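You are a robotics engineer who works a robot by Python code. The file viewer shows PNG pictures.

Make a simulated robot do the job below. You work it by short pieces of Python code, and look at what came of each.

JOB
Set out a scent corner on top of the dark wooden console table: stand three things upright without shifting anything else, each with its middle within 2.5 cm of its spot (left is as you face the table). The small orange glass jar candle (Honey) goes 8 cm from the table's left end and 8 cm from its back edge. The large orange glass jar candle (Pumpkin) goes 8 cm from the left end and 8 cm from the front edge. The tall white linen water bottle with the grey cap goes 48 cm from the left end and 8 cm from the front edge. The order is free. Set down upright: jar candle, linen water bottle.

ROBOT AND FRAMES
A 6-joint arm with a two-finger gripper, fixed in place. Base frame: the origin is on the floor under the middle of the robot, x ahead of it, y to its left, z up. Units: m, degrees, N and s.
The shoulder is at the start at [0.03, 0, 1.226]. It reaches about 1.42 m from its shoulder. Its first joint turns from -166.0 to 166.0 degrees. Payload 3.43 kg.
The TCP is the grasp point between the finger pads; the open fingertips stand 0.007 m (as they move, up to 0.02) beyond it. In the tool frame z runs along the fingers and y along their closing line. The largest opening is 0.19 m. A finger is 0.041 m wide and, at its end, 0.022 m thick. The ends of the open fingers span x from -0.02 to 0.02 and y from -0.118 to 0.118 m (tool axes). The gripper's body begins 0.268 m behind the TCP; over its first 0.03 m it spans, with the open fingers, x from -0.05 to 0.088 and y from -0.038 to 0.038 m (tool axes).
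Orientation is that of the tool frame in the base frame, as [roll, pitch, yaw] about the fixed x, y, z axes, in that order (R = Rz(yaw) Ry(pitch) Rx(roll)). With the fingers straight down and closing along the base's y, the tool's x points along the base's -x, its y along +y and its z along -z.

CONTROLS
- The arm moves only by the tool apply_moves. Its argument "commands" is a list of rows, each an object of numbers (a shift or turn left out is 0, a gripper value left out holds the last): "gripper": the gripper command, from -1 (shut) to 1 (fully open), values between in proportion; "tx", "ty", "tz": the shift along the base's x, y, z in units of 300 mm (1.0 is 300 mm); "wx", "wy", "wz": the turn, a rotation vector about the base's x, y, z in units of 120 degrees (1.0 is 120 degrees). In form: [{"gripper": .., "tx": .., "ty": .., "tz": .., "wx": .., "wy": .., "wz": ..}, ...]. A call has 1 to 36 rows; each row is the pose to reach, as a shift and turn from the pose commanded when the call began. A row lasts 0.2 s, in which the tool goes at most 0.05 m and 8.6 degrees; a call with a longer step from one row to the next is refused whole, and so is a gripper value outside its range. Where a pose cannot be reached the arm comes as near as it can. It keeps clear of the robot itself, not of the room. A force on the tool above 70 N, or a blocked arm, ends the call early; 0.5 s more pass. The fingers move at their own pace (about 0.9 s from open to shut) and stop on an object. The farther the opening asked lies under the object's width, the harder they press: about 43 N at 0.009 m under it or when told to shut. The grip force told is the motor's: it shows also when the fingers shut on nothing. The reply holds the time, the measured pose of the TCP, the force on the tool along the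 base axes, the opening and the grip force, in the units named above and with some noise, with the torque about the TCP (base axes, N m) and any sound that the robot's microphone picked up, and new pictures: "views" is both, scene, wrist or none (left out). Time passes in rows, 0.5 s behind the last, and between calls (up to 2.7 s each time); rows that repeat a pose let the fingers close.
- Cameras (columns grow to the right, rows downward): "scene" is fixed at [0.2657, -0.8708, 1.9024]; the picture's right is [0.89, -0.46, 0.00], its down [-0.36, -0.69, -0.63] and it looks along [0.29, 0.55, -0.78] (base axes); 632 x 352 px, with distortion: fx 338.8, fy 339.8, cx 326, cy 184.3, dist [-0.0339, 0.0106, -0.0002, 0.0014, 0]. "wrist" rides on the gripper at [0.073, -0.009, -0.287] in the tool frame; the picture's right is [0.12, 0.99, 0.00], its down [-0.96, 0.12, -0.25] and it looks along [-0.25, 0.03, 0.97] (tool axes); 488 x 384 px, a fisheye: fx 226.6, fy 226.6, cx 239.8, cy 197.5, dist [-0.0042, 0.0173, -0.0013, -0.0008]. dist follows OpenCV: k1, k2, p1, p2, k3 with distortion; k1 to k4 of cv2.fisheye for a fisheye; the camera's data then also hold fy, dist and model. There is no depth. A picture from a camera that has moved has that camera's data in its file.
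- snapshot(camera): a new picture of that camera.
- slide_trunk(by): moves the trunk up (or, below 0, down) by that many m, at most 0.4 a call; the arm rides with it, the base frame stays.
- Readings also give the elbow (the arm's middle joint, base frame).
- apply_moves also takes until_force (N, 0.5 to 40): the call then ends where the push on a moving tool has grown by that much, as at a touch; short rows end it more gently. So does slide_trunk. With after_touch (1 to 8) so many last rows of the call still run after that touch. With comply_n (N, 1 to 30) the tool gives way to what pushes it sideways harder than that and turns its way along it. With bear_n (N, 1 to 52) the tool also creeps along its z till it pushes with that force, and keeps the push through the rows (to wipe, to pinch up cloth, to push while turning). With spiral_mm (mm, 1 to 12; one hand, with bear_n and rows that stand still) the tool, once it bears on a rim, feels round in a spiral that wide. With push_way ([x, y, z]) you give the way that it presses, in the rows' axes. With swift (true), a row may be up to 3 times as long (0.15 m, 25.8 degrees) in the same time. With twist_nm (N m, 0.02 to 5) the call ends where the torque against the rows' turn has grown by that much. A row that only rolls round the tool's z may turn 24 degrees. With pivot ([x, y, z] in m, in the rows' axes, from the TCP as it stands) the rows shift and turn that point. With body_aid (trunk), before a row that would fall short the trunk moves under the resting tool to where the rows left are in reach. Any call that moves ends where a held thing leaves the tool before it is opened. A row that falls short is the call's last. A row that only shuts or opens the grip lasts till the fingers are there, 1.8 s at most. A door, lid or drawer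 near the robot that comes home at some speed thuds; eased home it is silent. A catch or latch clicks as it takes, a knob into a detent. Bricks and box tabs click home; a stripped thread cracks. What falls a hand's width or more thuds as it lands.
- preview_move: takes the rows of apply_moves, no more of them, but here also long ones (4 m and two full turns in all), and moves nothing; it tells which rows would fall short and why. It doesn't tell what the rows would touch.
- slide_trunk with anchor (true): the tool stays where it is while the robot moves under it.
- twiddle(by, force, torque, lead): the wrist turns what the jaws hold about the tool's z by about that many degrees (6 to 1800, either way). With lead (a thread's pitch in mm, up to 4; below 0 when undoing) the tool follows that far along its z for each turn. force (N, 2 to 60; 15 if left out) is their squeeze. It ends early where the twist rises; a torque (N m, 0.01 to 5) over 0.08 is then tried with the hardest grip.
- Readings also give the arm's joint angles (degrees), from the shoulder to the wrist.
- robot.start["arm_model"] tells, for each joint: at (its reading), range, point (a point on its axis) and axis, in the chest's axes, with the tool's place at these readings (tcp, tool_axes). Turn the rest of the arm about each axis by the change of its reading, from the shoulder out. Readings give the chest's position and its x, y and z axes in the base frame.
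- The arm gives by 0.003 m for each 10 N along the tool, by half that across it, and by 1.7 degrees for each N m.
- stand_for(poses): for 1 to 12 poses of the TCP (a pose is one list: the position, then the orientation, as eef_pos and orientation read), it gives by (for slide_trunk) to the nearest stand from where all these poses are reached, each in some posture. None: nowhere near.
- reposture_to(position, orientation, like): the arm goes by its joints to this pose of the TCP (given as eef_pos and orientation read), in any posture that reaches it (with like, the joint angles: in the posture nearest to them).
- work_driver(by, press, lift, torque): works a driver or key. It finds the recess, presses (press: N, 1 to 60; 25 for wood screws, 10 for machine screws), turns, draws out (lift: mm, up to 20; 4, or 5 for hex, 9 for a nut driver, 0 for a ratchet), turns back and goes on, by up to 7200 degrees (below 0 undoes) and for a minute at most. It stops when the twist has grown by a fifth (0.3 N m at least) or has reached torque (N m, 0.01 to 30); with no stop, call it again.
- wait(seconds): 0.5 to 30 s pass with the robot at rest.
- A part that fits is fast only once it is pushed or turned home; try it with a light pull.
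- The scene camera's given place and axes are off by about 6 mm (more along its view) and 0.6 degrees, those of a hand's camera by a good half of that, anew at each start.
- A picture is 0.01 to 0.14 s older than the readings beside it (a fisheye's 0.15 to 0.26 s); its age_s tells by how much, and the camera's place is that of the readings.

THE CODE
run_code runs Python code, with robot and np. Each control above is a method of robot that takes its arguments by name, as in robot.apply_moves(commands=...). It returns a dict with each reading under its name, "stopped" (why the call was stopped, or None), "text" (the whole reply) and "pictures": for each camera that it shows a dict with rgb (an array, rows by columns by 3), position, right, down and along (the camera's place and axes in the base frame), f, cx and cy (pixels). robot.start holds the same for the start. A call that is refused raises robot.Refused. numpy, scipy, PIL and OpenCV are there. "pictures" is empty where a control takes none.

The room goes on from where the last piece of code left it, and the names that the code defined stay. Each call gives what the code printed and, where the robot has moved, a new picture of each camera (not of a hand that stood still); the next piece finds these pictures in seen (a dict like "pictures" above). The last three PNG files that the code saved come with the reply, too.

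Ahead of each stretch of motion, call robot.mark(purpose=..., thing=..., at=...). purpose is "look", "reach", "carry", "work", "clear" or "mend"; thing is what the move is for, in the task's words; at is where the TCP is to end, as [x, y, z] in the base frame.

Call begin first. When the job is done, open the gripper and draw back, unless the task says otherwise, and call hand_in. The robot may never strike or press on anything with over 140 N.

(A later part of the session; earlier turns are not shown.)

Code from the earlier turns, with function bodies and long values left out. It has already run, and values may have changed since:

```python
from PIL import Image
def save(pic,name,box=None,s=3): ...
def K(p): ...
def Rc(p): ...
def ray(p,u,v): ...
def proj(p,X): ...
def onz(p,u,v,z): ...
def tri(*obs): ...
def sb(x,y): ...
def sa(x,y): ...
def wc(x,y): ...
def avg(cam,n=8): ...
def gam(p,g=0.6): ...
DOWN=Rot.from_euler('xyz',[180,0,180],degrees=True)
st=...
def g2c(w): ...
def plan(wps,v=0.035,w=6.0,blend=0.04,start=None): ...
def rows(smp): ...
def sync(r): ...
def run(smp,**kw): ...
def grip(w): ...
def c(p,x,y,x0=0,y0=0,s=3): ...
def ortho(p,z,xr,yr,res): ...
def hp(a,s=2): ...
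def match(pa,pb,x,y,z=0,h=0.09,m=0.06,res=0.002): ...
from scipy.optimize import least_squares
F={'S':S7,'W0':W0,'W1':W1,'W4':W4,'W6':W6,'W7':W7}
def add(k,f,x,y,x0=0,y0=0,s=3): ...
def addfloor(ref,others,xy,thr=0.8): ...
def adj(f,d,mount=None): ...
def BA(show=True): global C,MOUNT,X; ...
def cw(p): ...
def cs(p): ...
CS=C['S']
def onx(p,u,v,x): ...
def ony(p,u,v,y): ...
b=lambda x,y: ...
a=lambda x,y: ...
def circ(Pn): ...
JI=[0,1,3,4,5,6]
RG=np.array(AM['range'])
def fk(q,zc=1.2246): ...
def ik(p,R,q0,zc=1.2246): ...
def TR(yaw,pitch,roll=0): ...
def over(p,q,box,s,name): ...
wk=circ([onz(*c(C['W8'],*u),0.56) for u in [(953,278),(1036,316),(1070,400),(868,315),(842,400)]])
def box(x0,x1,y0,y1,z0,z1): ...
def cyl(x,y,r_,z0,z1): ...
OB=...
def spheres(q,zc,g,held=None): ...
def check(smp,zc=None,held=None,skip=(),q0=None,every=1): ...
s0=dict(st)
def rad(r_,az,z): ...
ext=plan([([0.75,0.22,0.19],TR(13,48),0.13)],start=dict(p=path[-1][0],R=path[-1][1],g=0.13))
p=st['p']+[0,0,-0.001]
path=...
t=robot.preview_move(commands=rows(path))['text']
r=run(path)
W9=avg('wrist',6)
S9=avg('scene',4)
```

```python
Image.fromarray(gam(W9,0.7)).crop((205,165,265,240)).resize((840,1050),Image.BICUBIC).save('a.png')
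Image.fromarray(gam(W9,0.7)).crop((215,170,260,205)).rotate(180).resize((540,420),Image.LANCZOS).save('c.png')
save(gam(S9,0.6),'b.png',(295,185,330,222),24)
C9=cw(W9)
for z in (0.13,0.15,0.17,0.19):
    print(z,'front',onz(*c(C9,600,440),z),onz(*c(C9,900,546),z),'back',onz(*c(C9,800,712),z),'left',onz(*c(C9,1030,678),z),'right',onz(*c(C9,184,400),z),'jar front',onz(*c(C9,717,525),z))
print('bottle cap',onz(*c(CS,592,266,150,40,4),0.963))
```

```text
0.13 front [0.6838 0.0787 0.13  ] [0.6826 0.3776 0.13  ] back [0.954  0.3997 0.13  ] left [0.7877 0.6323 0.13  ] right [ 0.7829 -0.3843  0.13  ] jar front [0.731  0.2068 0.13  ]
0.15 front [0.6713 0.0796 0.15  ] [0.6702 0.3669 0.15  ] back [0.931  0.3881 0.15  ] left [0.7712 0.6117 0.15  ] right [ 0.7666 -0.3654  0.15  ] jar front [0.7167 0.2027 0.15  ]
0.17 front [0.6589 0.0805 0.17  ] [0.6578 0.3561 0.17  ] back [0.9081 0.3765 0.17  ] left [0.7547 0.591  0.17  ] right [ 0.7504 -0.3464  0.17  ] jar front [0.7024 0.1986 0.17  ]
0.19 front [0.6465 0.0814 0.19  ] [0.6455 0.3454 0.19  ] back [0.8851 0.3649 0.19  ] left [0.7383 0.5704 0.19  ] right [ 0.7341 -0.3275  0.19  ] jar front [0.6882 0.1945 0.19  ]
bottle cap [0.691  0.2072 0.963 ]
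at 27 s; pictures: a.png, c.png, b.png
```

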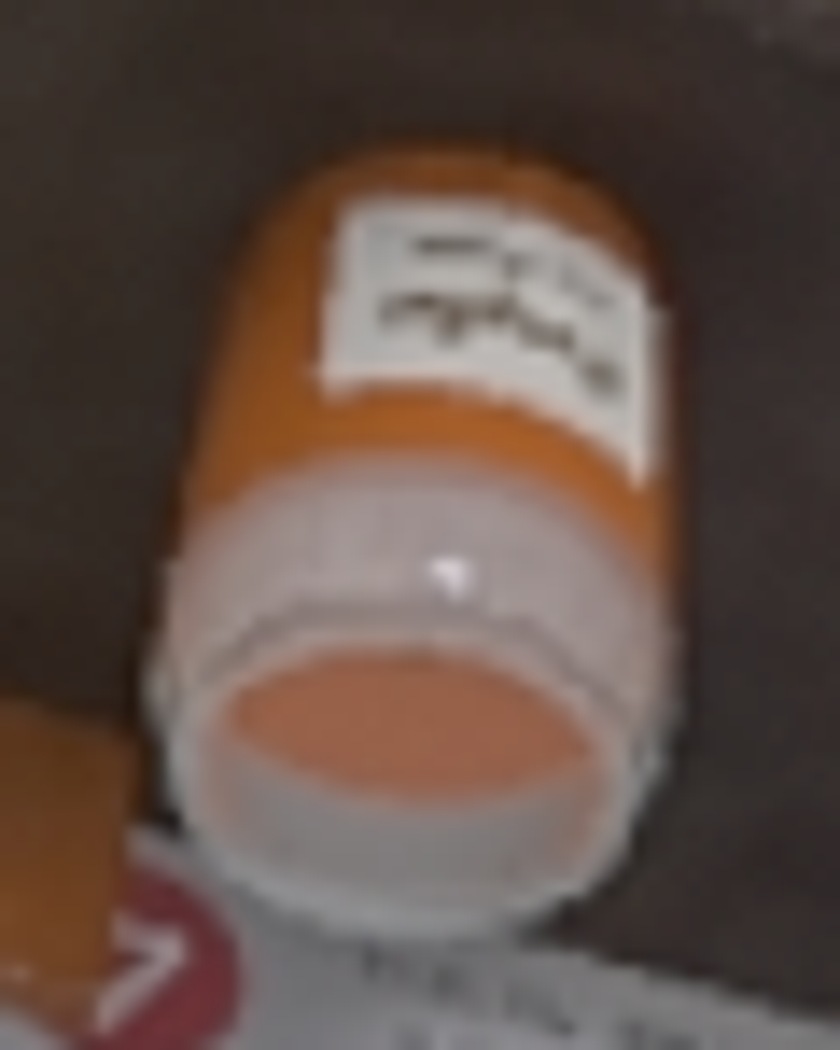

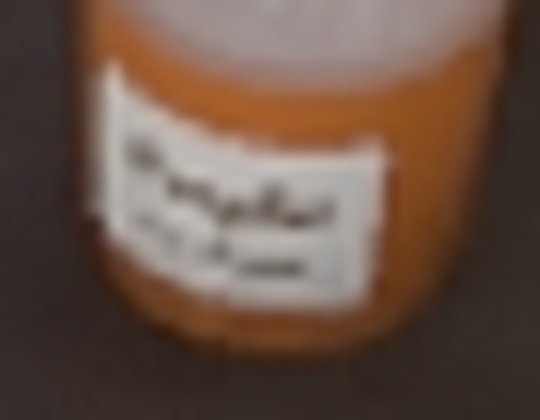

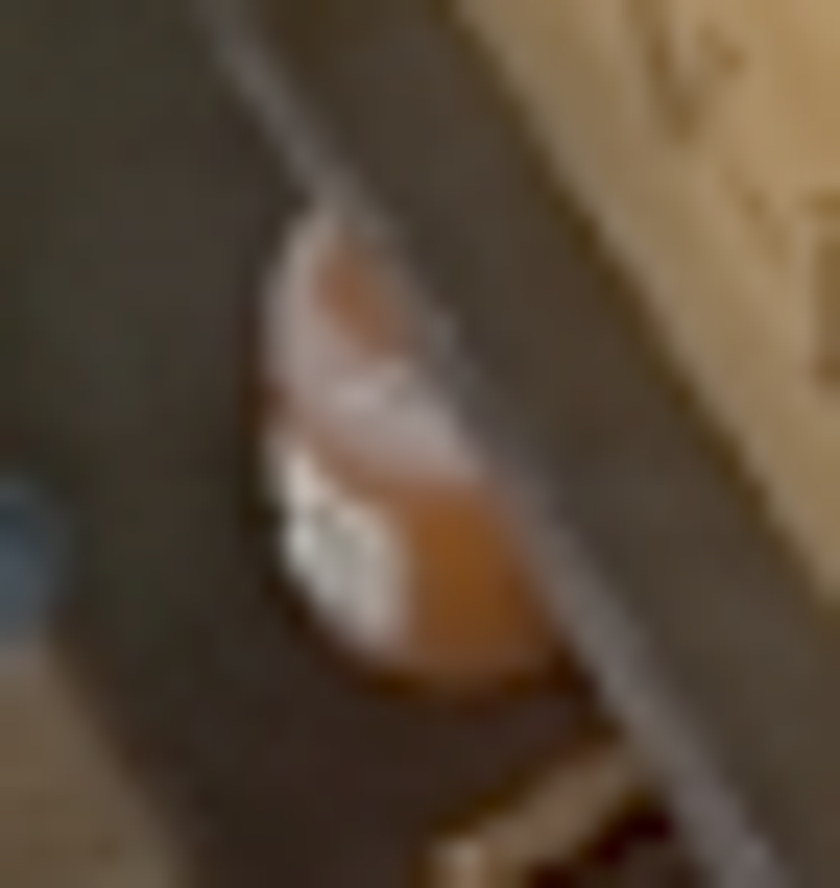

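```python
w=lambda x,y:c(C9,x,y,205,165,14); s_=lambda x,y:c(CS,x,y,295,185,24)
print(tri(w(345,200),s_(400,660)),tri(w(322,392),s_(410,540)))
def side(o_,x,y,r_):
    o,d=ray(*o_);d2=d[:2]/np.linalg.norm(d[:2]);v=np.array([x,y])-o[:2];return abs(v[0]*d2[1]-v[1]*d2[0])-r_
def ring(o_,x,y,r_,z): return np.linalg.norm(onz(*o_,z)[:2]-[x,y])-r_
def f(v):
    x,y,r_,z0,z1,zw,rt=v
    return [side(o,x,y,r_) for o in (w(207,330),w(170,540),w(688,400),w(686,580),s_(252,420))]+[ring(o,x,y,r_-.002,z0) for o in (w(290,185),w(440,130),w(590,170),s_(450,700),s_(350,670),s_(540,675))]+[ring(o,x,y,rt,z1) for o in (w(410,615),w(165,760),w(410,940),w(650,785),w(260,890),w(570,895),s_(280,270),s_(390,395))]+[ring(o,x,y,r_,zw) for o in (w(410,452),w(250,490),w(590,520),s_(430,485))]
s=least_squares(f,[.75,.21,.04,.15,.26,.23,.035]);print(s.x,np.round(s.fun,3))
print('basket',tri(c(C9,553,480),b(375,475)),'handle top',[onx(*c(C9,305,712),x) for x in (0.74,0.78,0.82)])
```

```text
(array([0.7152, 0.1759, 0.1777]), [0.0043, 0.0043]) (array([0.7202, 0.1779, 0.2257]), [0.0044, 0.0044])
[0.7451 0.2082 0.0467 0.1627 0.2895 0.26   0.0414] [-0.001 -0.002  0.     0.001  0.003 -0.005 -0.004 -0.003  0.005  0.003
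  0.003 -0.003 -0.002  0.002  0.001 -0.001 -0.    -0.001  0.005 -0.
 -0.002 -0.002  0.004]
basket (array([0.6969, 0.0691, 0.2279]), [0.0254, 0.0254]) handle top [array([ 0.74  , -0.0437,  0.4387]), array([ 0.78  , -0.0592,  0.4169]), array([ 0.82  , -0.0747,  0.395 ])]
at 27 s; pictures: none, as the robot has not moved
```

```python
OB['shelf']=box(.635,.92,-.36,.61,0,.168);OB['basket']=cyl(.77,-.06,.14,.1,.27);OB['handle']=box(.66,.88,-.08,-.03,.2,.44)
RL=TR(11,48);GL=np.array([0.743,0.21,0.228]);zl=RL.as_matrix()[:,2]
path=plan([(GL-0.115*zl,RL,0.14)],v=0.035,w=5)
q=check(path)
check(plan([(GL,RL,0.14)],start=dict(p=path[-1][0],R=RL,g=0.14)),q0=q)
robot.mark(purpose='reach',thing='large orange jar candle (Pumpkin)',at=GL.tolist())
r=run(path)
W10=avg('wrist',6);S10=avg('scene',4)
save(gam(W10,0.6),'a.png',s=3)
save(gam(W10,0.7),'b.png',(195,155,285,250),10)
save(gam(S10,0.7),'c.png',(150,40,420,320),4)
```

```text
0 [0.558 0.167 0.422] [-19.  92. 124.   2. -65.   3.]  [(0.065, 'wicker', 'finger'), (0.093, 'cap', 'fore')]
1 [0.573 0.171 0.407] [-20.  94. 121.   3. -65.   3.]  [(0.065, 'wicker', 'finger'), (0.084, 'cap', 'fore')]
2 [0.597 0.177 0.383] [-20.  97. 116.   4. -66.   4.]  [(0.066, 'wicker', 'finger'), (0.07, 'cap', 'fore')]
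3 [0.62  0.183 0.36 ] [-20. 100. 111.   5. -67.   4.]  [(0.06, 'cap', 'fore'), (0.067, 'bottle', 'fore')]
4 [0.644 0.189 0.337] [-21. 103. 106.   6. -67.   5.]  [(0.053, 'cap', 'fore'), (0.057, 'bottle', 'fore')]
5 [0.66  0.193 0.321] [-21. 105. 102.   7. -67.   5.]  [(0.05, 'cap', 'fore'), (0.053, 'bottle', 'fore')]
6 [0.667 0.195 0.313] [-21. 106. 100.   7. -67.   5.]  [(0.049, 'cap', 'fore'), (0.052, 'bottle', 'fore')]
0 [0.674 0.197 0.306] [-21. 106.  98.   7. -66.   5.]  [(0.049, 'basket', 'finger'), (0.049, 'cap', 'fore')]
1 [0.686 0.199 0.292] [-21. 107.  95.   7. -64.   4.]  [(0.042, 'basket', 'finger'), (0.047, 'bottle', 'fore')]
2 [0.705 0.203 0.271] [-20. 109.  90.   7. -61.   3.]  [(0.037, 'basket', 'finger'), (0.041, 'chest', 'upper')]
3 [0.724 0.206 0.249] [-20. 111.  85.   7. -57.   3.]  [(0.034, 'chest', 'upper'), (0.037, 'basket', 'finger')]
4 [0.737 0.209 0.235] [-20. 112.  81.   7. -55.   2.]  [(0.029, 'chest', 'upper'), (0.038, 'basket', 'finger')]
5 [0.743 0.21  0.228] [-20. 112.  79.   7. -53.   2.]  [(0.027, 'chest', 'upper'), (0.037, 'shelf', 'finger')]
time: 29.1
eef_pos: [0.6675, 0.1965, 0.3121]
orientation: [179.8, 41.9, -169.3]
ft_force: [0.3, -0.8, -0.5]
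ft_torque: [0.03, 0.01, 0.01]
gripper_width: 0.1403
gripper_force: 0.1
joint angles: [-21.5, 105.5, 0.0, 100.2, 7.5, -67.4, 5.1]
elbow: [0.5285, 0.1983, 1.03]
joints allow a turn about the tool's z of: [160.0, -170.0]
trunk travel left (down, up): [-0.203, 0.237]
chest position: [0.0012, -0.0, 1.2246]
chest axes: [[1.0, 0.0, -0.0009], [0.0, 1.0, 0.0002], [0.0009, -0.0002, 1.0]]
stopped: None cmd [0.6675 0.1953 0.3135]
at 29 s; pictures: scene, wrist, a.png, b.png, c.png
```

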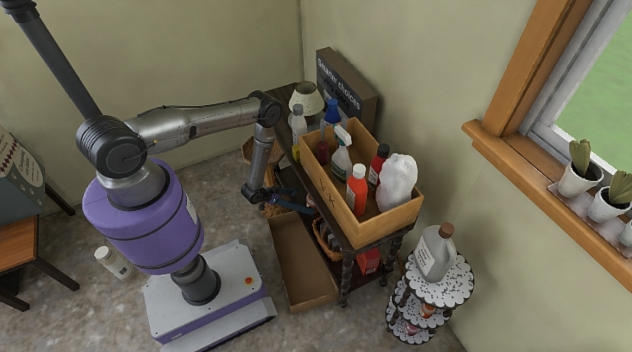

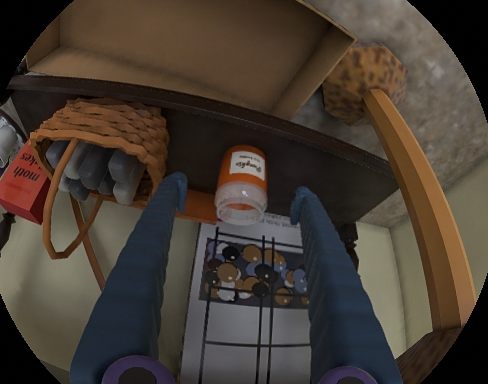

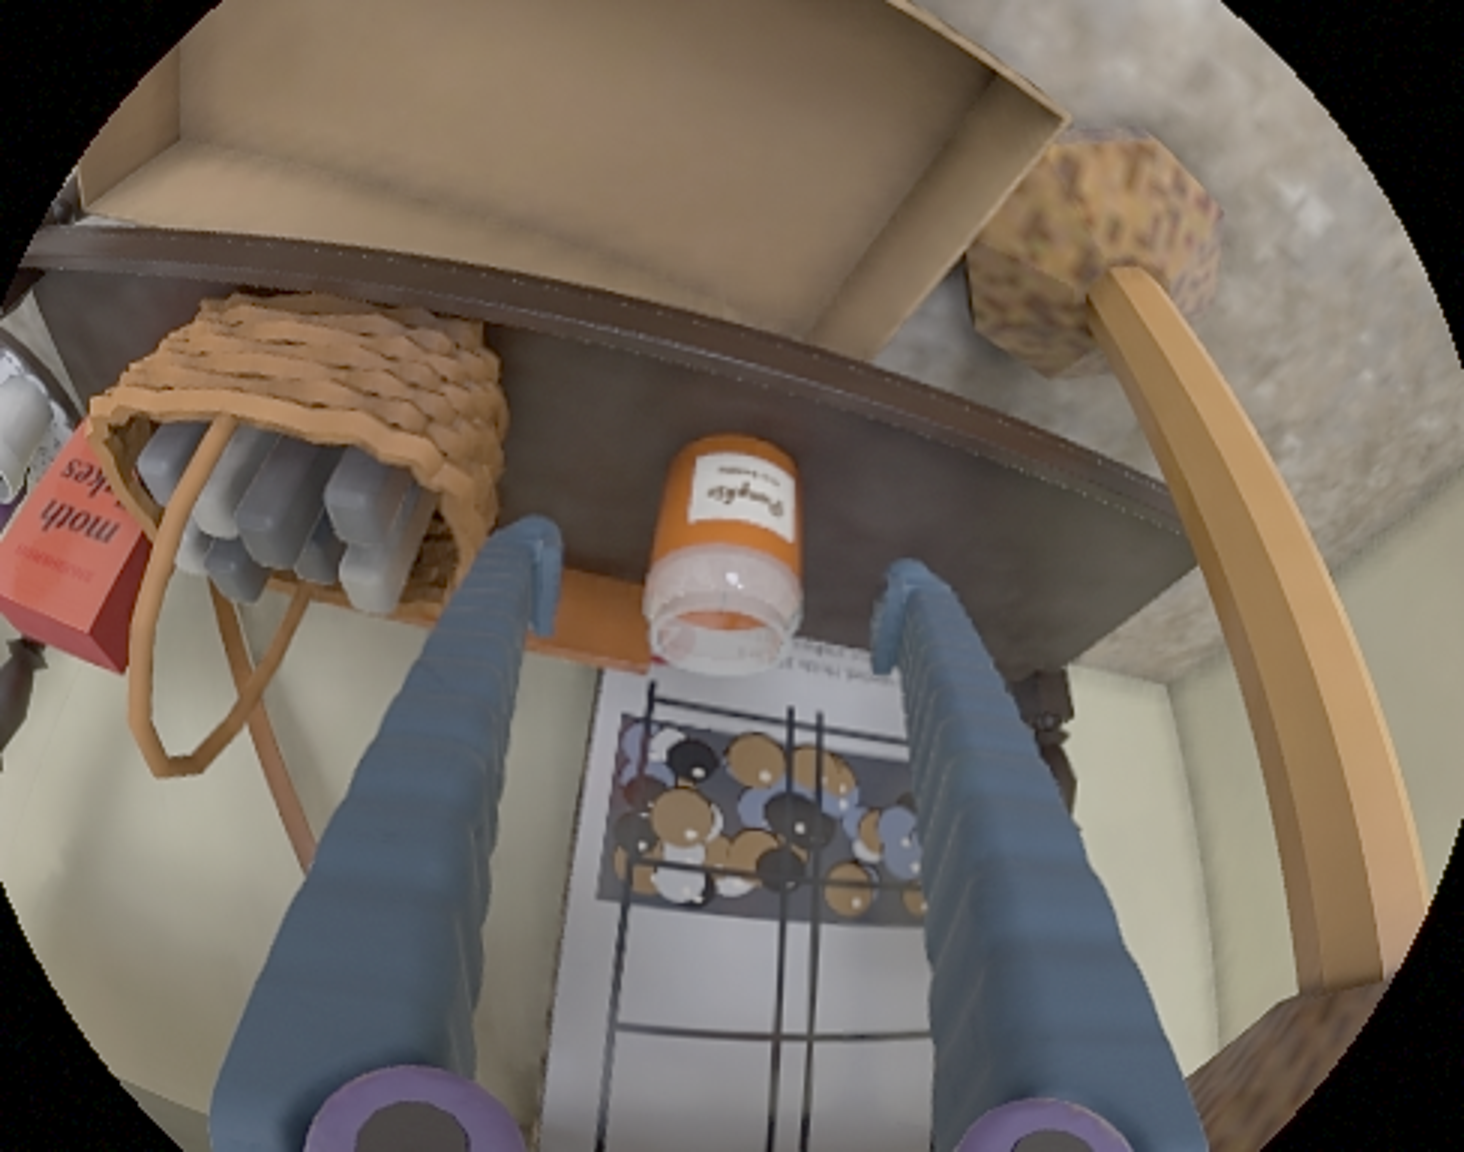

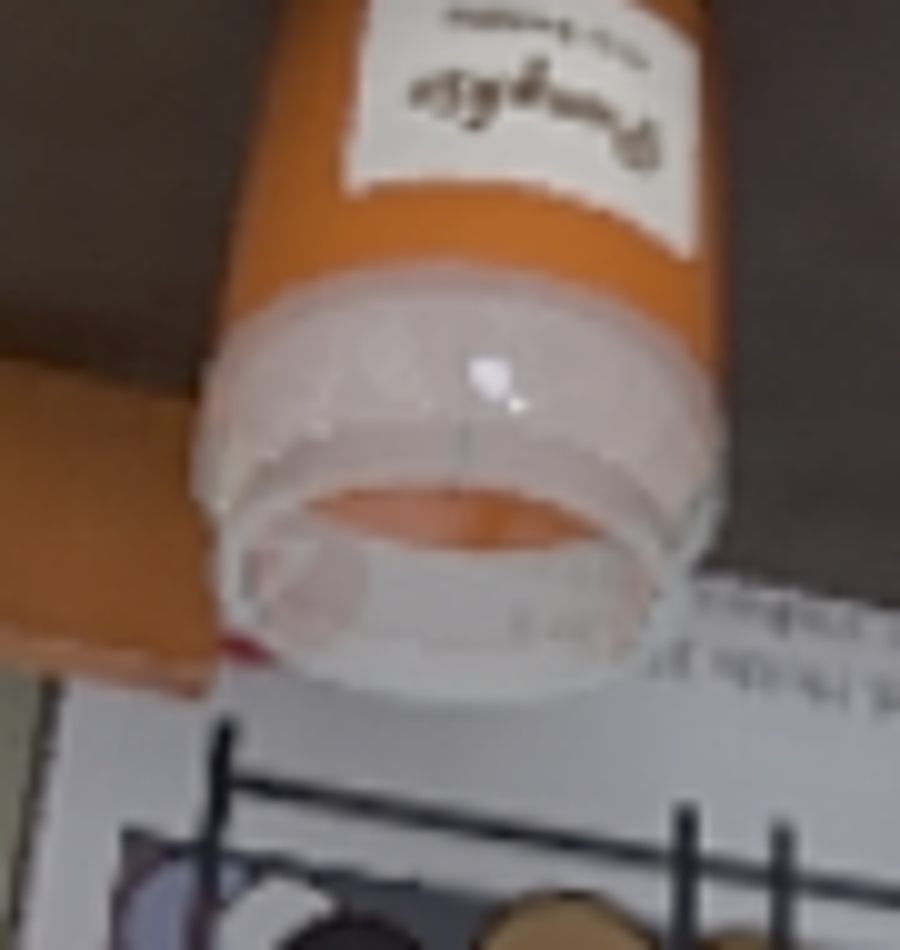

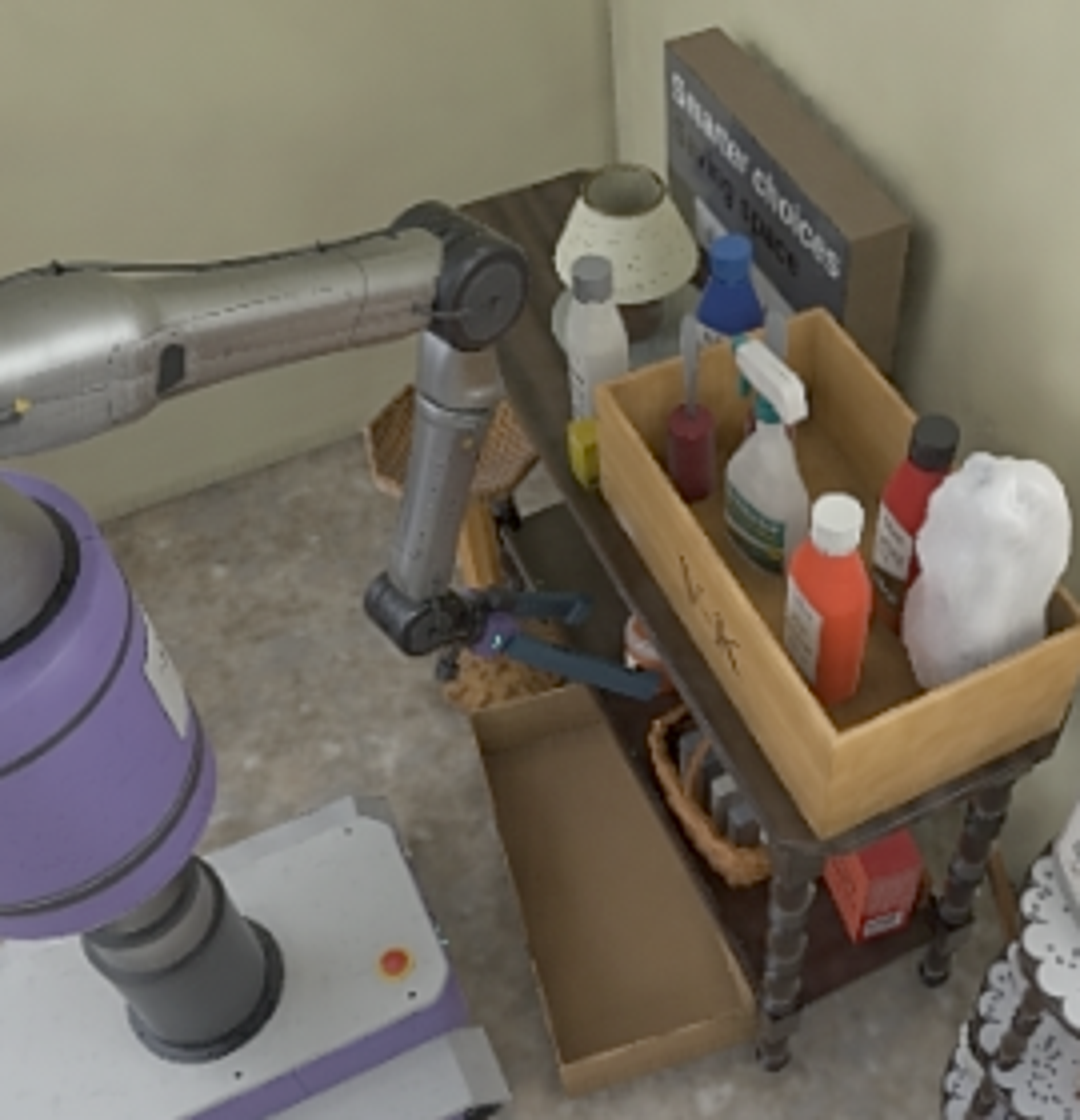

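```python
F['W9']=W9;F['W10']=W10
add('cardFL','W9',949,312);add('cardFL','W10',1072,119)
add('lab1','W9',322,392,205,165,14);add('lab1','W10',343,194,195,155,10);add('lab1','S',410,540,295,185,24)
add('lab2','W9',650,492,205,165,14);add('lab2','W10',697,262,195,155,10)
add('lab0','W9',345,200,205,165,14);add('lab0','W10',697,456);add('lab0','S',400,660,295,185,24)
add('r1','W9',596,1004);add('r1','W10',615,1026);add('r2','W9',631,749);add('r2','W10',652,698)
add('moth','W9',201,616);add('moth','W10',88,632)
add('cardin','W9',304,254);add('cardin','W10',181,138)
add('cardBR','W9',238,292);add('cardBR','W10',82,208);add('cardBR','S',512,990,265,150,7)
BA(False);CS=C['S'];C9=C['W9'];C10=C['W10']
print({k:X[k] for k in('tableFL','tableFL2','tableBL','tableFR','lab0','lab1','lab2','r1')})
w2=lambda x,y:c(C10,x,y,195,155,10)
def f(v):
    x,y,r_,z0,z1,zw,rt=v
    return [side(o,x,y,r_) for o in (w(207,330),w(170,540),w(688,400),w(686,580),s_(252,420),w2(240,180),w2(195,450),w2(728,430),w2(724,150))]+[ring(o,x,y,r_-.004,z0) for o in (w(290,185),w(440,130),w(590,170),c(C10,735,432),s_(450,695))]+[ring(o,x,y,rt,z1) for o in (w(410,615),w(165,760),w(410,940),w(650,785),w2(460,470),w2(218,570),w2(460,705),w2(688,590))]+[ring(o,x,y,r_,zw) for o in (w(410,452),w(250,490),w(590,520),w2(460,257),w2(300,290),w2(640,300))]
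s=least_squares(f,[.75,.21,.04,.15,.26,.23,.035]);print(s.x,np.round(s.fun,3));JL=s.x
GL=np.array([JL[0],JL[1],JL[3]+0.062])
sL=dict(p=GL,R=RL,g=0.0)
carry=plan([(GL+[-0.01,0,0.04],RL,0),([0.60,0.17,0.36],TR(15,48),0),([0.515,0.15,0.46],TR(45,48),0),([0.50,0.16,0.62],TR(66,48),0),([0.50,0.24,0.74],TR(72,48),0),([0.52,0.42,0.86],TR(70,48),0),([0.684,0.609,0.85],TR(55,48),0)],v=0.042,w=6,blend=0.04,start=sL)
qg,_=ik(GL,RL,r['joint angles'])
check(carry,held=(np.zeros(3),0.06,0.094),q0=qg)
```

```text
mount [-0.0039 -0.0072 -0.0023] [-0.5642 -0.1395  0.024 ] scene [-0.003   0.015  -0.0075] [-0.1307  0.0036 -0.696 ]
{'tableFL': array([0.6019, 0.6393, 0.735 ]), 'tableFL2': array([0.6786, 0.6932, 0.7344]), 'tableBL': array([0.9425, 0.6383, 0.7383]), 'tableFR': array([ 0.6005, -0.3775,  0.731 ]), 'lab0': array([0.7115, 0.1776, 0.1842]), 'lab1': array([0.7155, 0.1786, 0.2332]), 'lab2': array([0.7178, 0.2423, 0.2279]), 'r1': array([0.9933, 0.213 , 0.5112])}
[0.7415 0.2092 0.046  0.1653 0.2909 0.2568 0.0403] [ 0.001  0.001  0.     0.     0.003 -0.    -0.001 -0.001 -0.002  0.001
  0.001  0.001 -0.001 -0.001  0.     0.001  0.002  0.001 -0.    -0.002
 -0.002 -0.001 -0.002 -0.001 -0.004  0.002 -0.     0.003]
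0 [0.738 0.209 0.241] [-20. 111.  82.   7. -55.   2.]  [(0.013, 'shelf', 'held'), (0.031, 'chest', 'upper')]
1 [0.726 0.207 0.263] [-20. 109.  87.   7. -58.   3.]  [(0.035, 'shelf', 'held'), (0.04, 'chest', 'upper')]
2 [0.699 0.2   0.29 ] [-20. 107.  94.   6. -63.   3.]  [(0.043, 'bottle', 'fore'), (0.044, 'cap', 'fore')]
3 [0.666 0.19  0.313] [-19. 106. 100.   5. -68.   3.]  [(0.044, 'cap', 'fore'), (0.048, 'bottle', 'fore')]
4 [0.634 0.18  0.336] [-19. 105. 106.   3. -73.   3.]  [(0.046, 'cap', 'fore'), (0.052, 'bottle', 'fore')]
5 [0.605 0.172 0.358] [-17. 105. 112.   1. -78.   1.]  [(0.047, 'cap', 'fore'), (0.057, 'bottle', 'fore')]
6 [0.584 0.166 0.379] [-13. 104. 116.  -5. -82.  -5.]  [(0.043, 'stuff', 'fore'), (0.055, 'crate', 'fore')]
7 [0.567 0.162 0.398] [ -8. 103. 119. -13. -83. -13.]  [(0.027, 'stuff', 'fore'), (0.052, 'crate', 'fore')]
8 [0.551 0.158 0.418] [ -2. 101. 122. -20. -82. -21.]  [(0.02, 'stuff', 'fore'), (0.057, 'crate', 'fore')]
9 [0.534 0.155 0.437] [  3. 100. 124. -27. -79. -28.]  [(0.017, 'stuff', 'fore'), (0.065, 'chest', 'wrist')]
10 [0.52  0.152 0.461] [  8.  97. 127. -33. -76. -34.]  [(0.022, 'stuff', 'fore'), (0.069, 'chest', 'wrist')]
11 [0.512 0.152 0.494] [ 11.  93. 130. -38. -71. -39.]  [(0.043, 'stuff', 'fore'), (0.082, 'chest', 'wrist')]
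12 [0.508 0.155 0.535] [ 13.  88. 132. -42. -66. -41.]  [(0.075, 'stuff', 'fore'), (0.085, 'apron', 'held')]
13 [0.504 0.157 0.576] [ 14.  83. 135. -47. -61. -42.]  [(0.065, 'apron', 'finger'), (0.082, 'top', 'finger')]
14 [0.501 0.164 0.615] [ 14.  78. 136. -51. -57. -41.]  [(0.055, 'apron', 'finger'), (0.062, 'top', 'finger')]
15 [0.5   0.181 0.651] [ 12.  73. 139. -53. -55. -39.]  [(0.045, 'top', 'finger'), (0.055, 'apron', 'finger')]
16 [0.5   0.204 0.685] [  9.  69. 141. -53. -55. -36.]  [(0.034, 'top', 'finger'), (0.055, 'apron', 'finger')]
17 [0.5   0.227 0.719] [  5.  64. 142. -54. -54. -33.]  [(0.033, 'top', 'finger'), (0.058, 'apron', 'finger')]
18 [0.502 0.255 0.748] [  1.  61. 143. -53. -53. -29.]  [(0.037, 'top', 'finger'), (0.066, 'apron', 'finger')]
19 [0.505 0.288 0.772] [ -4.  57. 144. -51. -53. -25.]  [(0.045, 'top', 'finger'), (0.077, 'apron', 'finger')]
20 [0.509 0.322 0.794] [ -9.  54. 145. -48. -53. -21.]  [(0.057, 'top', 'held'), (0.09, 'apron', 'held')]
21 [0.513 0.356 0.817] [-13.  51. 144. -46. -51. -16.]  [(0.069, 'top', 'held'), (0.102, 'apron', 'held')]
22 [0.517 0.39  0.84 ] [-18.  47. 143. -44. -49. -11.]  [(0.083, 'top', 'held'), (0.117, 'apron', 'held')]
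23 [0.528 0.423 0.855] [-22.  45. 141. -42. -47.  -7.]  [(0.09, 'top', 'held'), (0.117, 'lamp', 'finger')]
24 [0.55  0.454 0.858] [-26.  45. 138. -40. -44.  -3.]  [(0.083, 'top', 'held'), (0.107, 'lamp', 'finger')]
25 [0.577 0.485 0.857] [-29.  45. 134. -37. -41.   1.]  [(0.073, 'top', 'held'), (0.098, 'lamp', 'finger')]
26 [0.603 0.516 0.855] [-31.  46. 129. -34. -38.   4.]  [(0.069, 'top', 'held'), (0.094, 'lamp', 'finger')]
27 [0.63  0.547 0.853] [-34.  47. 125. -31. -35.   6.]  [(0.067, 'top', 'held'), (0.093, 'apron', 'held')]
28 [0.657 0.578 0.852] [-36.  48. 120. -29. -31.   9.]  [(0.066, 'top', 'held'), (0.092, 'apron', 'held')]
29 [0.675 0.599 0.851] [-37.  49. 116. -27. -29.  10.]  [(0.065, 'top', 'held'), (0.091, 'apron', 'held')]
30 [0.684 0.609 0.85 ] [-38.  50. 114. -26. -27.  10.]  [(0.064, 'top', 'held'), (0.09, 'apron', 'held')]
at 29 s; pictures: none, as the robot has not moved
```

```python
GL=np.array([0.7425,0.209,0.229])
robot.mark(purpose='reach',thing='large orange jar candle (Pumpkin)',at=GL.tolist())
r=run(plan([(GL,RL,0.125)],v=0.026))
if not r['stopped'] and np.linalg.norm(r['ft_force'])<4:
    r=grip(0.0)
W11=avg('wrist',6);S11=avg('scene',4)
save(gam(W11,0.7),'b.png',(180,140,300,270),8)
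save(gam(S11,0.7),'c.png',(230,150,350,250),8)
```

```text
time: 30.8
eef_pos: [0.7413, 0.2104, 0.2296]
orientation: [-179.9, 42.2, -169.0]
ft_force: [0.5, 0.6, 0.2]
ft_torque: [-0.01, 0.04, -0.01]
gripper_width: 0.1252
gripper_force: 0.0
joint angles: [-19.8, 112.2, 0.0, 80.0, 7.3, -54.3, 2.2]
elbow: [0.5122, 0.1733, 0.9683]
joints allow a turn about the tool's z of: [170.0, -170.0]
trunk travel left (down, up): [-0.203, 0.237]
chest position: [0.0012, 0.0003, 1.2245]
chest axes: [[1.0, 0.0, -0.0009], [0.0, 1.0, -0.0001], [0.0009, 0.0001, 1.0]]
stopped: None cmd [0.7425 0.209  0.229 ]
time: 31.9
eef_pos: [0.7418, 0.2105, 0.2297]
orientation: [-179.9, 42.1, -169.0]
ft_force: [1.7, -1.6, 2.2]
mean force: [0.61, -0.14, 0.95]
ft_torque: [0.03, -0.01, 0.06]
gripper_width: 0.0924
gripper_force: 42.3
joint angles: [-19.8, 112.1, 0.0, 79.9, 7.4, -54.1, 2.2]
elbow: [0.5122, 0.1733, 0.9683]
joints allow a turn about the tool's z of: [170.0, -170.0]
trunk travel left (down, up): [-0.203, 0.237]
chest position: [0.0011, 0.0002, 1.2246]
chest axes: [[1.0, 0.0, -0.0008], [0.0, 1.0, 0.0], [0.0008, 0.0, 1.0]]
stopped: None cmd [0.7425 0.209  0.229 ]
at 32 s; pictures: scene, wrist, b.png, c.png
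```

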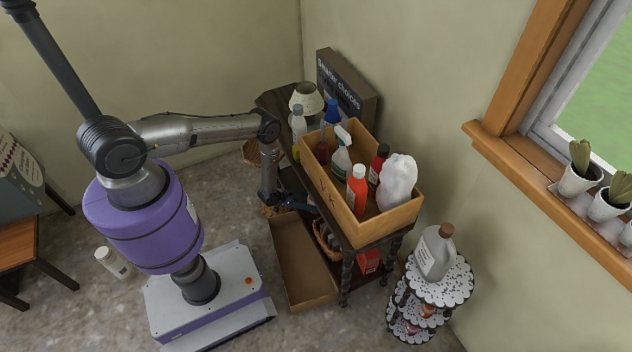

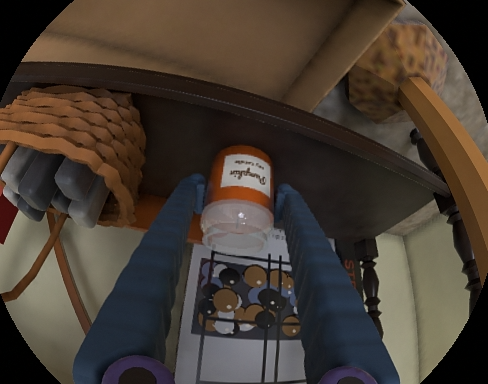

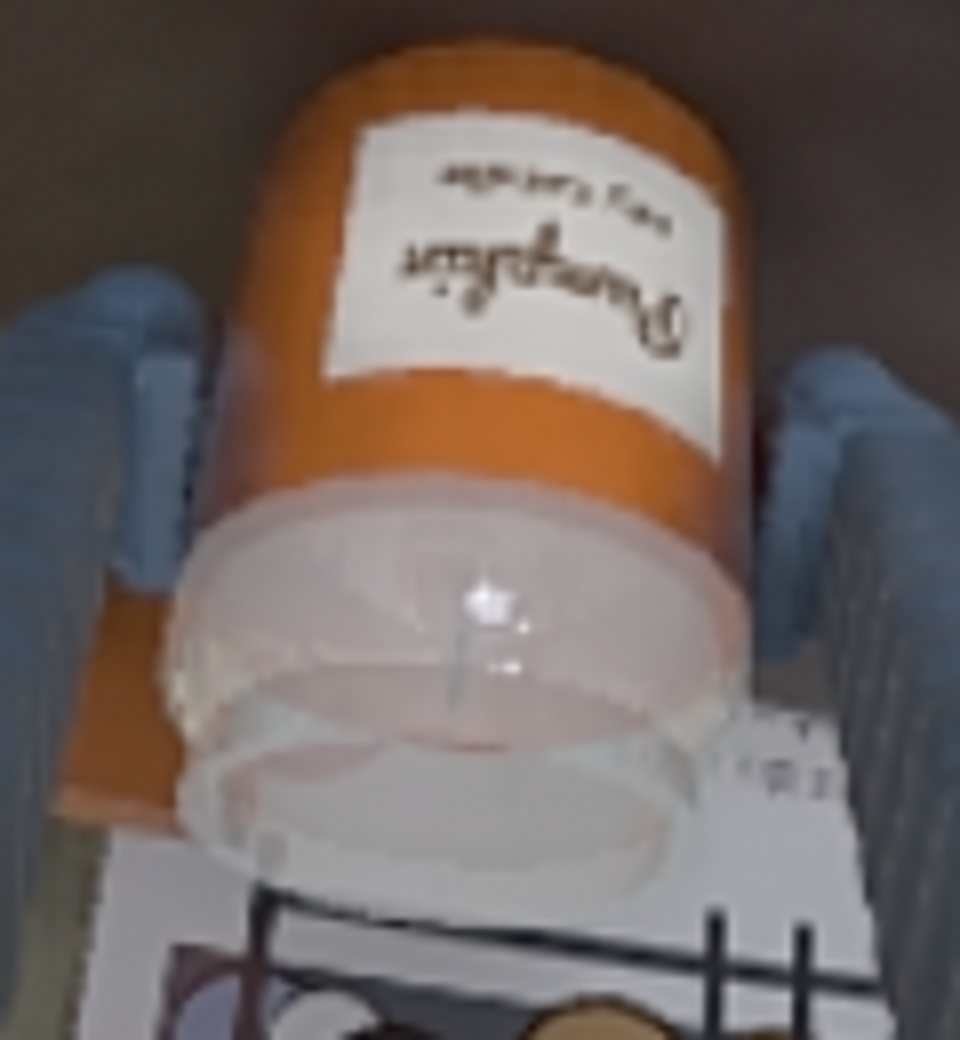

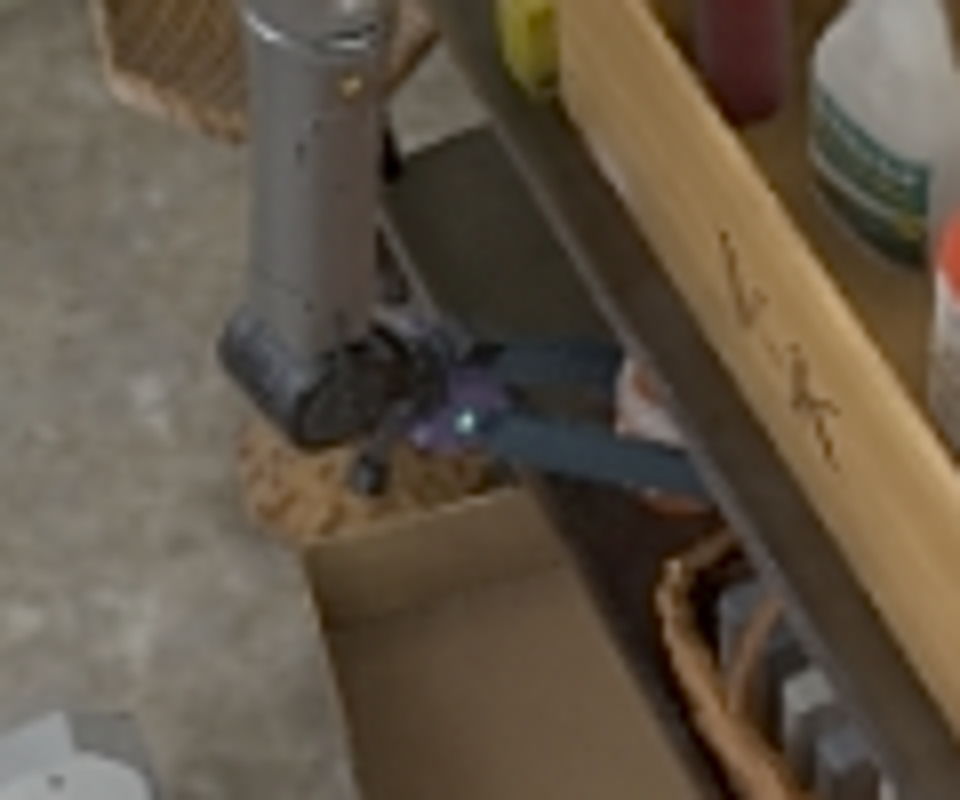

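```python
zL0=r['eef_pos'][2]
robot.mark(purpose='carry',thing='large orange jar candle (Pumpkin)',at=[0.683,0.611,0.792])
r=run(plan([(GL+[-0.005,0,0.04],RL,0),([0.68,0.197,0.305],RL,0)],v=0.024,blend=0.02))
W12=avg('wrist',4)
save(gam(W12,0.7),'b.png',(180,140,300,270),8)
carry=plan([([0.58,0.175,0.39],TR(15,48),0),([0.50,0.15,0.48],TR(42,48),0),([0.487,0.15,0.63],TR(70,48),0),([0.487,0.22,0.75],TR(78,48),0),([0.52,0.42,0.875],TR(74,48),0),([0.683,0.611,0.87],TR(50,48),0),([0.683,0.611,0.835],TR(50,48),0)],v=0.04,w=6,blend=0.04)
check(carry,held=(np.zeros(3),0.06,0.094))
print(robot.preview_move(commands=rows(carry))['text'])
```

```text
time: 34.3
eef_pos: [0.6797, 0.1973, 0.3043]
orientation: [-179.8, 42.0, -169.1]
ft_force: [0.0, 0.6, -7.3]
ft_torque: [-0.03, 0.03, -0.02]
gripper_width: 0.0924
gripper_force: 42.6
joint angles: [-21.2, 105.9, 0.0, 97.9, 7.6, -65.6, 4.5]
elbow: [0.5318, 0.1946, 1.0252]
joints allow a turn about the tool's z of: [160.0, -170.0]
trunk travel left (down, up): [-0.203, 0.237]
chest position: [0.0016, 0.0003, 1.2245]
chest axes: [[1.0, 0.0, -0.0013], [0.0, 1.0, -0.0001], [0.0013, 0.0001, 1.0]]
stopped: None cmd [0.68  0.197 0.305]
0 [0.67  0.195 0.313] [-21. 106. 100.   7. -67.   4.]  [(0.048, 'cap', 'fore'), (0.05, 'bottle', 'fore')]
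1 [0.651 0.191 0.33 ] [-21. 105. 104.   6. -70.   4.]  [(0.049, 'cap', 'fore'), (0.054, 'bottle', 'fore')]
2 [0.622 0.184 0.355] [-21. 104. 110.   5. -75.   4.]  [(0.05, 'cap', 'fore'), (0.059, 'bottle', 'fore')]
3 [0.594 0.178 0.379] [-20. 103. 115.   3. -80.   3.]  [(0.051, 'cap', 'fore'), (0.063, 'bottle', 'fore')]
4 [0.571 0.172 0.401] [-17. 103. 120.  -1. -84.  -1.]  [(0.052, 'cap', 'fore'), (0.052, 'stuff', 'elbow')]
5 [0.553 0.167 0.42 ] [-11. 102. 123.  -9. -87.  -9.]  [(0.034, 'stuff', 'fore'), (0.058, 'chest', 'wrist')]
6 [0.536 0.161 0.44 ] [ -5. 101. 126. -16. -87. -18.]  [(0.023, 'stuff', 'fore'), (0.047, 'chest', 'wrist')]
7 [0.519 0.156 0.459] [  1. 100. 129. -24. -85. -27.]  [(0.018, 'stuff', 'fore'), (0.043, 'chest', 'wrist')]
8 [0.505 0.152 0.481] [  7.  97. 131. -31. -81. -35.]  [(0.023, 'stuff', 'fore'), (0.047, 'chest', 'wrist')]
9 [0.498 0.15  0.509] [ 11.  94. 133. -36. -75. -40.]  [(0.042, 'stuff', 'fore'), (0.061, 'chest', 'wrist')]
10 [0.495 0.15  0.54 ] [ 14.  89. 135. -41. -69. -43.]  [(0.073, 'stuff', 'fore'), (0.081, 'chest', 'wrist')]
11 [0.492 0.15  0.571] [ 15.  84. 136. -46. -63. -44.]  [(0.078, 'apron', 'finger'), (0.096, 'top', 'finger')]
12 [0.489 0.15  0.602] [ 17.  79. 136. -52. -57. -43.]  [(0.068, 'apron', 'finger'), (0.078, 'top', 'finger')]
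13 [0.488 0.157 0.634] [ 16.  75. 137. -57. -53. -41.]  [(0.064, 'top', 'finger'), (0.067, 'apron', 'finger')]
14 [0.487 0.172 0.667] [ 14.  71. 138. -59. -51. -38.]  [(0.05, 'top', 'finger'), (0.067, 'apron', 'finger')]
15 [0.487 0.191 0.701] [ 11.  66. 140. -61. -50. -35.]  [(0.046, 'top', 'finger'), (0.067, 'apron', 'finger')]
16 [0.487 0.212 0.733] [  8.  62. 141. -63. -49. -31.]  [(0.046, 'top', 'finger'), (0.073, 'apron', 'finger')]
17 [0.49  0.238 0.76 ] [  5.  58. 142. -63. -48. -28.]  [(0.05, 'top', 'finger'), (0.081, 'apron', 'finger')]
18 [0.495 0.27  0.781] [  0.  56. 143. -60. -49. -24.]  [(0.057, 'top', 'finger'), (0.088, 'bottle', 'finger')]
19 [0.501 0.302 0.801] [ -5.  53. 143. -58. -49. -20.]  [(0.068, 'top', 'held'), (0.095, 'bottle', 'finger')]
20 [0.506 0.335 0.822] [ -9.  50. 143. -55. -48. -16.]  [(0.077, 'top', 'held'), (0.104, 'bottle', 'finger')]
21 [0.511 0.367 0.842] [-14.  47. 142. -53. -47. -11.]  [(0.089, 'top', 'held'), (0.113, 'bottle', 'finger')]
22 [0.518 0.4   0.861] [-18.  44. 141. -52. -45.  -7.]  [(0.1, 'top', 'held'), (0.122, 'lamp', 'finger')]
23 [0.532 0.431 0.872] [-22.  43. 139. -49. -44.  -3.]  [(0.103, 'top', 'held'), (0.116, 'lamp', 'finger')]
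24 [0.555 0.461 0.874] [-25.  43. 137. -44. -42.   0.]  [(0.096, 'top', 'held'), (0.105, 'lamp', 'finger')]
25 [0.58  0.49  0.873] [-29.  44. 133. -39. -39.   3.]  [(0.089, 'top', 'held'), (0.098, 'lamp', 'finger')]
26 [0.605 0.52  0.872] [-32.  44. 130. -34. -37.   5.]  [(0.086, 'top', 'held'), (0.095, 'lamp', 'finger')]
27 [0.63  0.549 0.872] [-35.  45. 125. -28. -33.   7.]  [(0.086, 'top', 'held'), (0.098, 'lamp', 'finger')]
28 [0.655 0.579 0.871] [-37.  46. 121. -23. -30.   7.]  [(0.085, 'top', 'held'), (0.106, 'lamp', 'finger')]
29 [0.675 0.602 0.862] [-39.  48. 117. -17. -28.   7.]  [(0.076, 'top', 'held'), (0.102, 'apron', 'held')]
30 [0.683 0.611 0.848] [-40.  50. 115. -15. -27.   6.]  [(0.062, 'top', 'held'), (0.088, 'apron', 'held')]
31 [0.683 0.611 0.835] [-40.  51. 115. -14. -28.   5.]  [(0.049, 'top', 'held'), (0.075, 'apron', 'held')]
every row is in reach
at 34 s; pictures: scene, wrist, b.png
```

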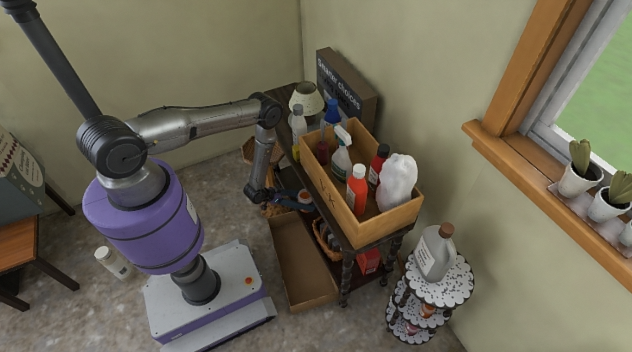

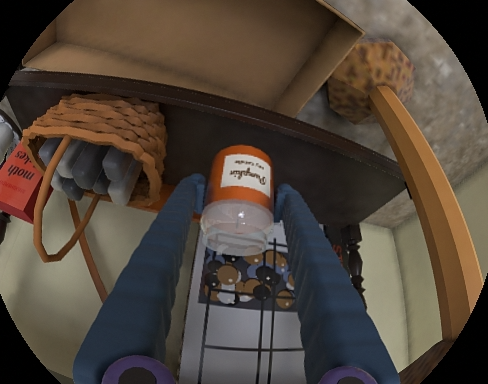

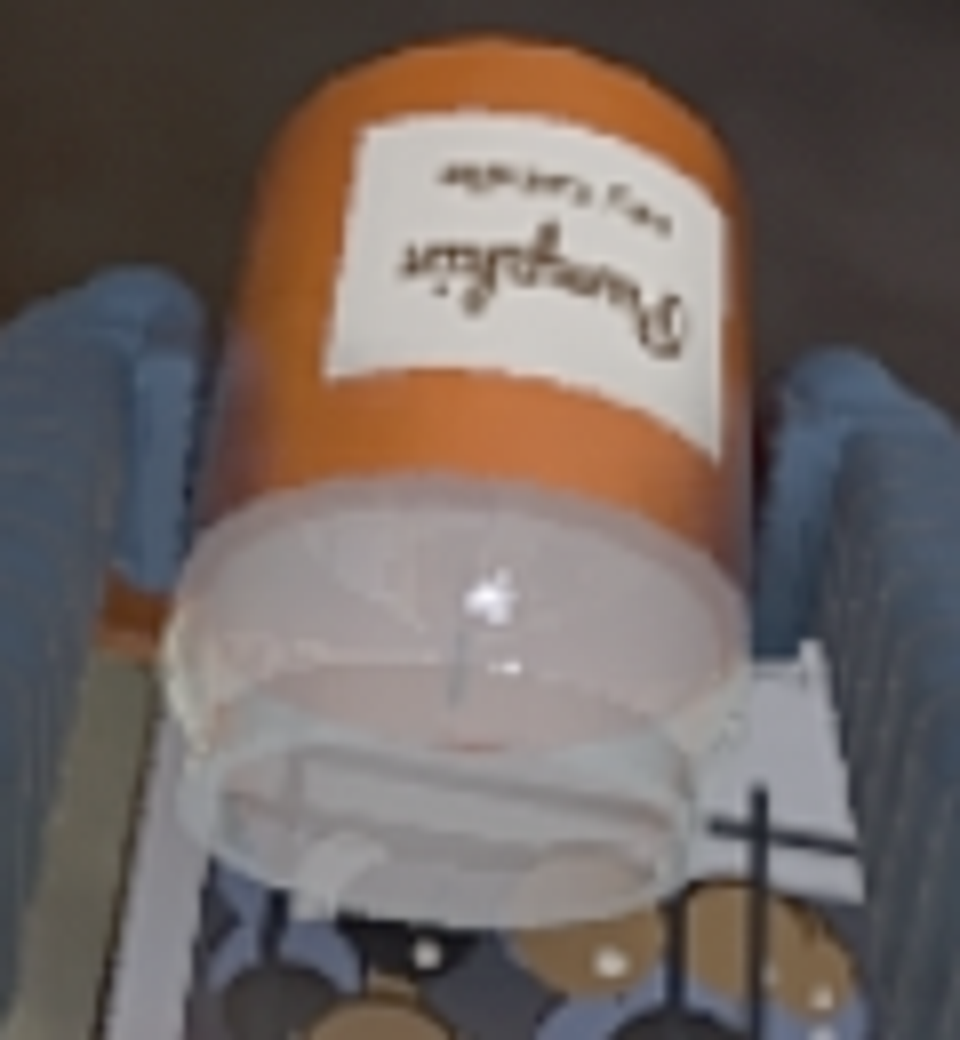

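```python
robot.mark(purpose='carry',thing='large orange jar candle (Pumpkin)',at=[0.683,0.611,0.792])
r=run(carry)
W13=avg('wrist',6);S13=avg('scene',4)
save(gam(W13,0.7),'a.png',s=3)
save(gam(W13,0.7),'b.png',(180,140,300,270),8)
save(gam(S13,0.7),'c.png',(200,40,350,190),7)
```

```text
time: 41.2
eef_pos: [0.683, 0.6134, 0.8357]
orientation: [-180.0, 42.3, -130.1]
ft_force: [0.1, -0.3, -6.9]
ft_torque: [-0.03, 0.0, 0.02]
gripper_width: 0.0924
gripper_force: 43.0
joint angles: [-40.2, 50.9, 0.0, 115.2, -13.7, -28.7, 4.8]
elbow: [0.389, 0.3059, 1.5507]
joints allow a turn about the tool's z of: [160.0, -170.0]
trunk travel left (down, up): [-0.203, 0.237]
chest position: [0.0015, 0.0005, 1.2245]
chest axes: [[1.0, 0.0, -0.0012], [0.0, 1.0, -0.0003], [0.0012, 0.0003, 1.0]]
stopped: None cmd [0.683 0.611 0.835]
at 41 s; pictures: scene, wrist, a.png, b.png, c.png
```

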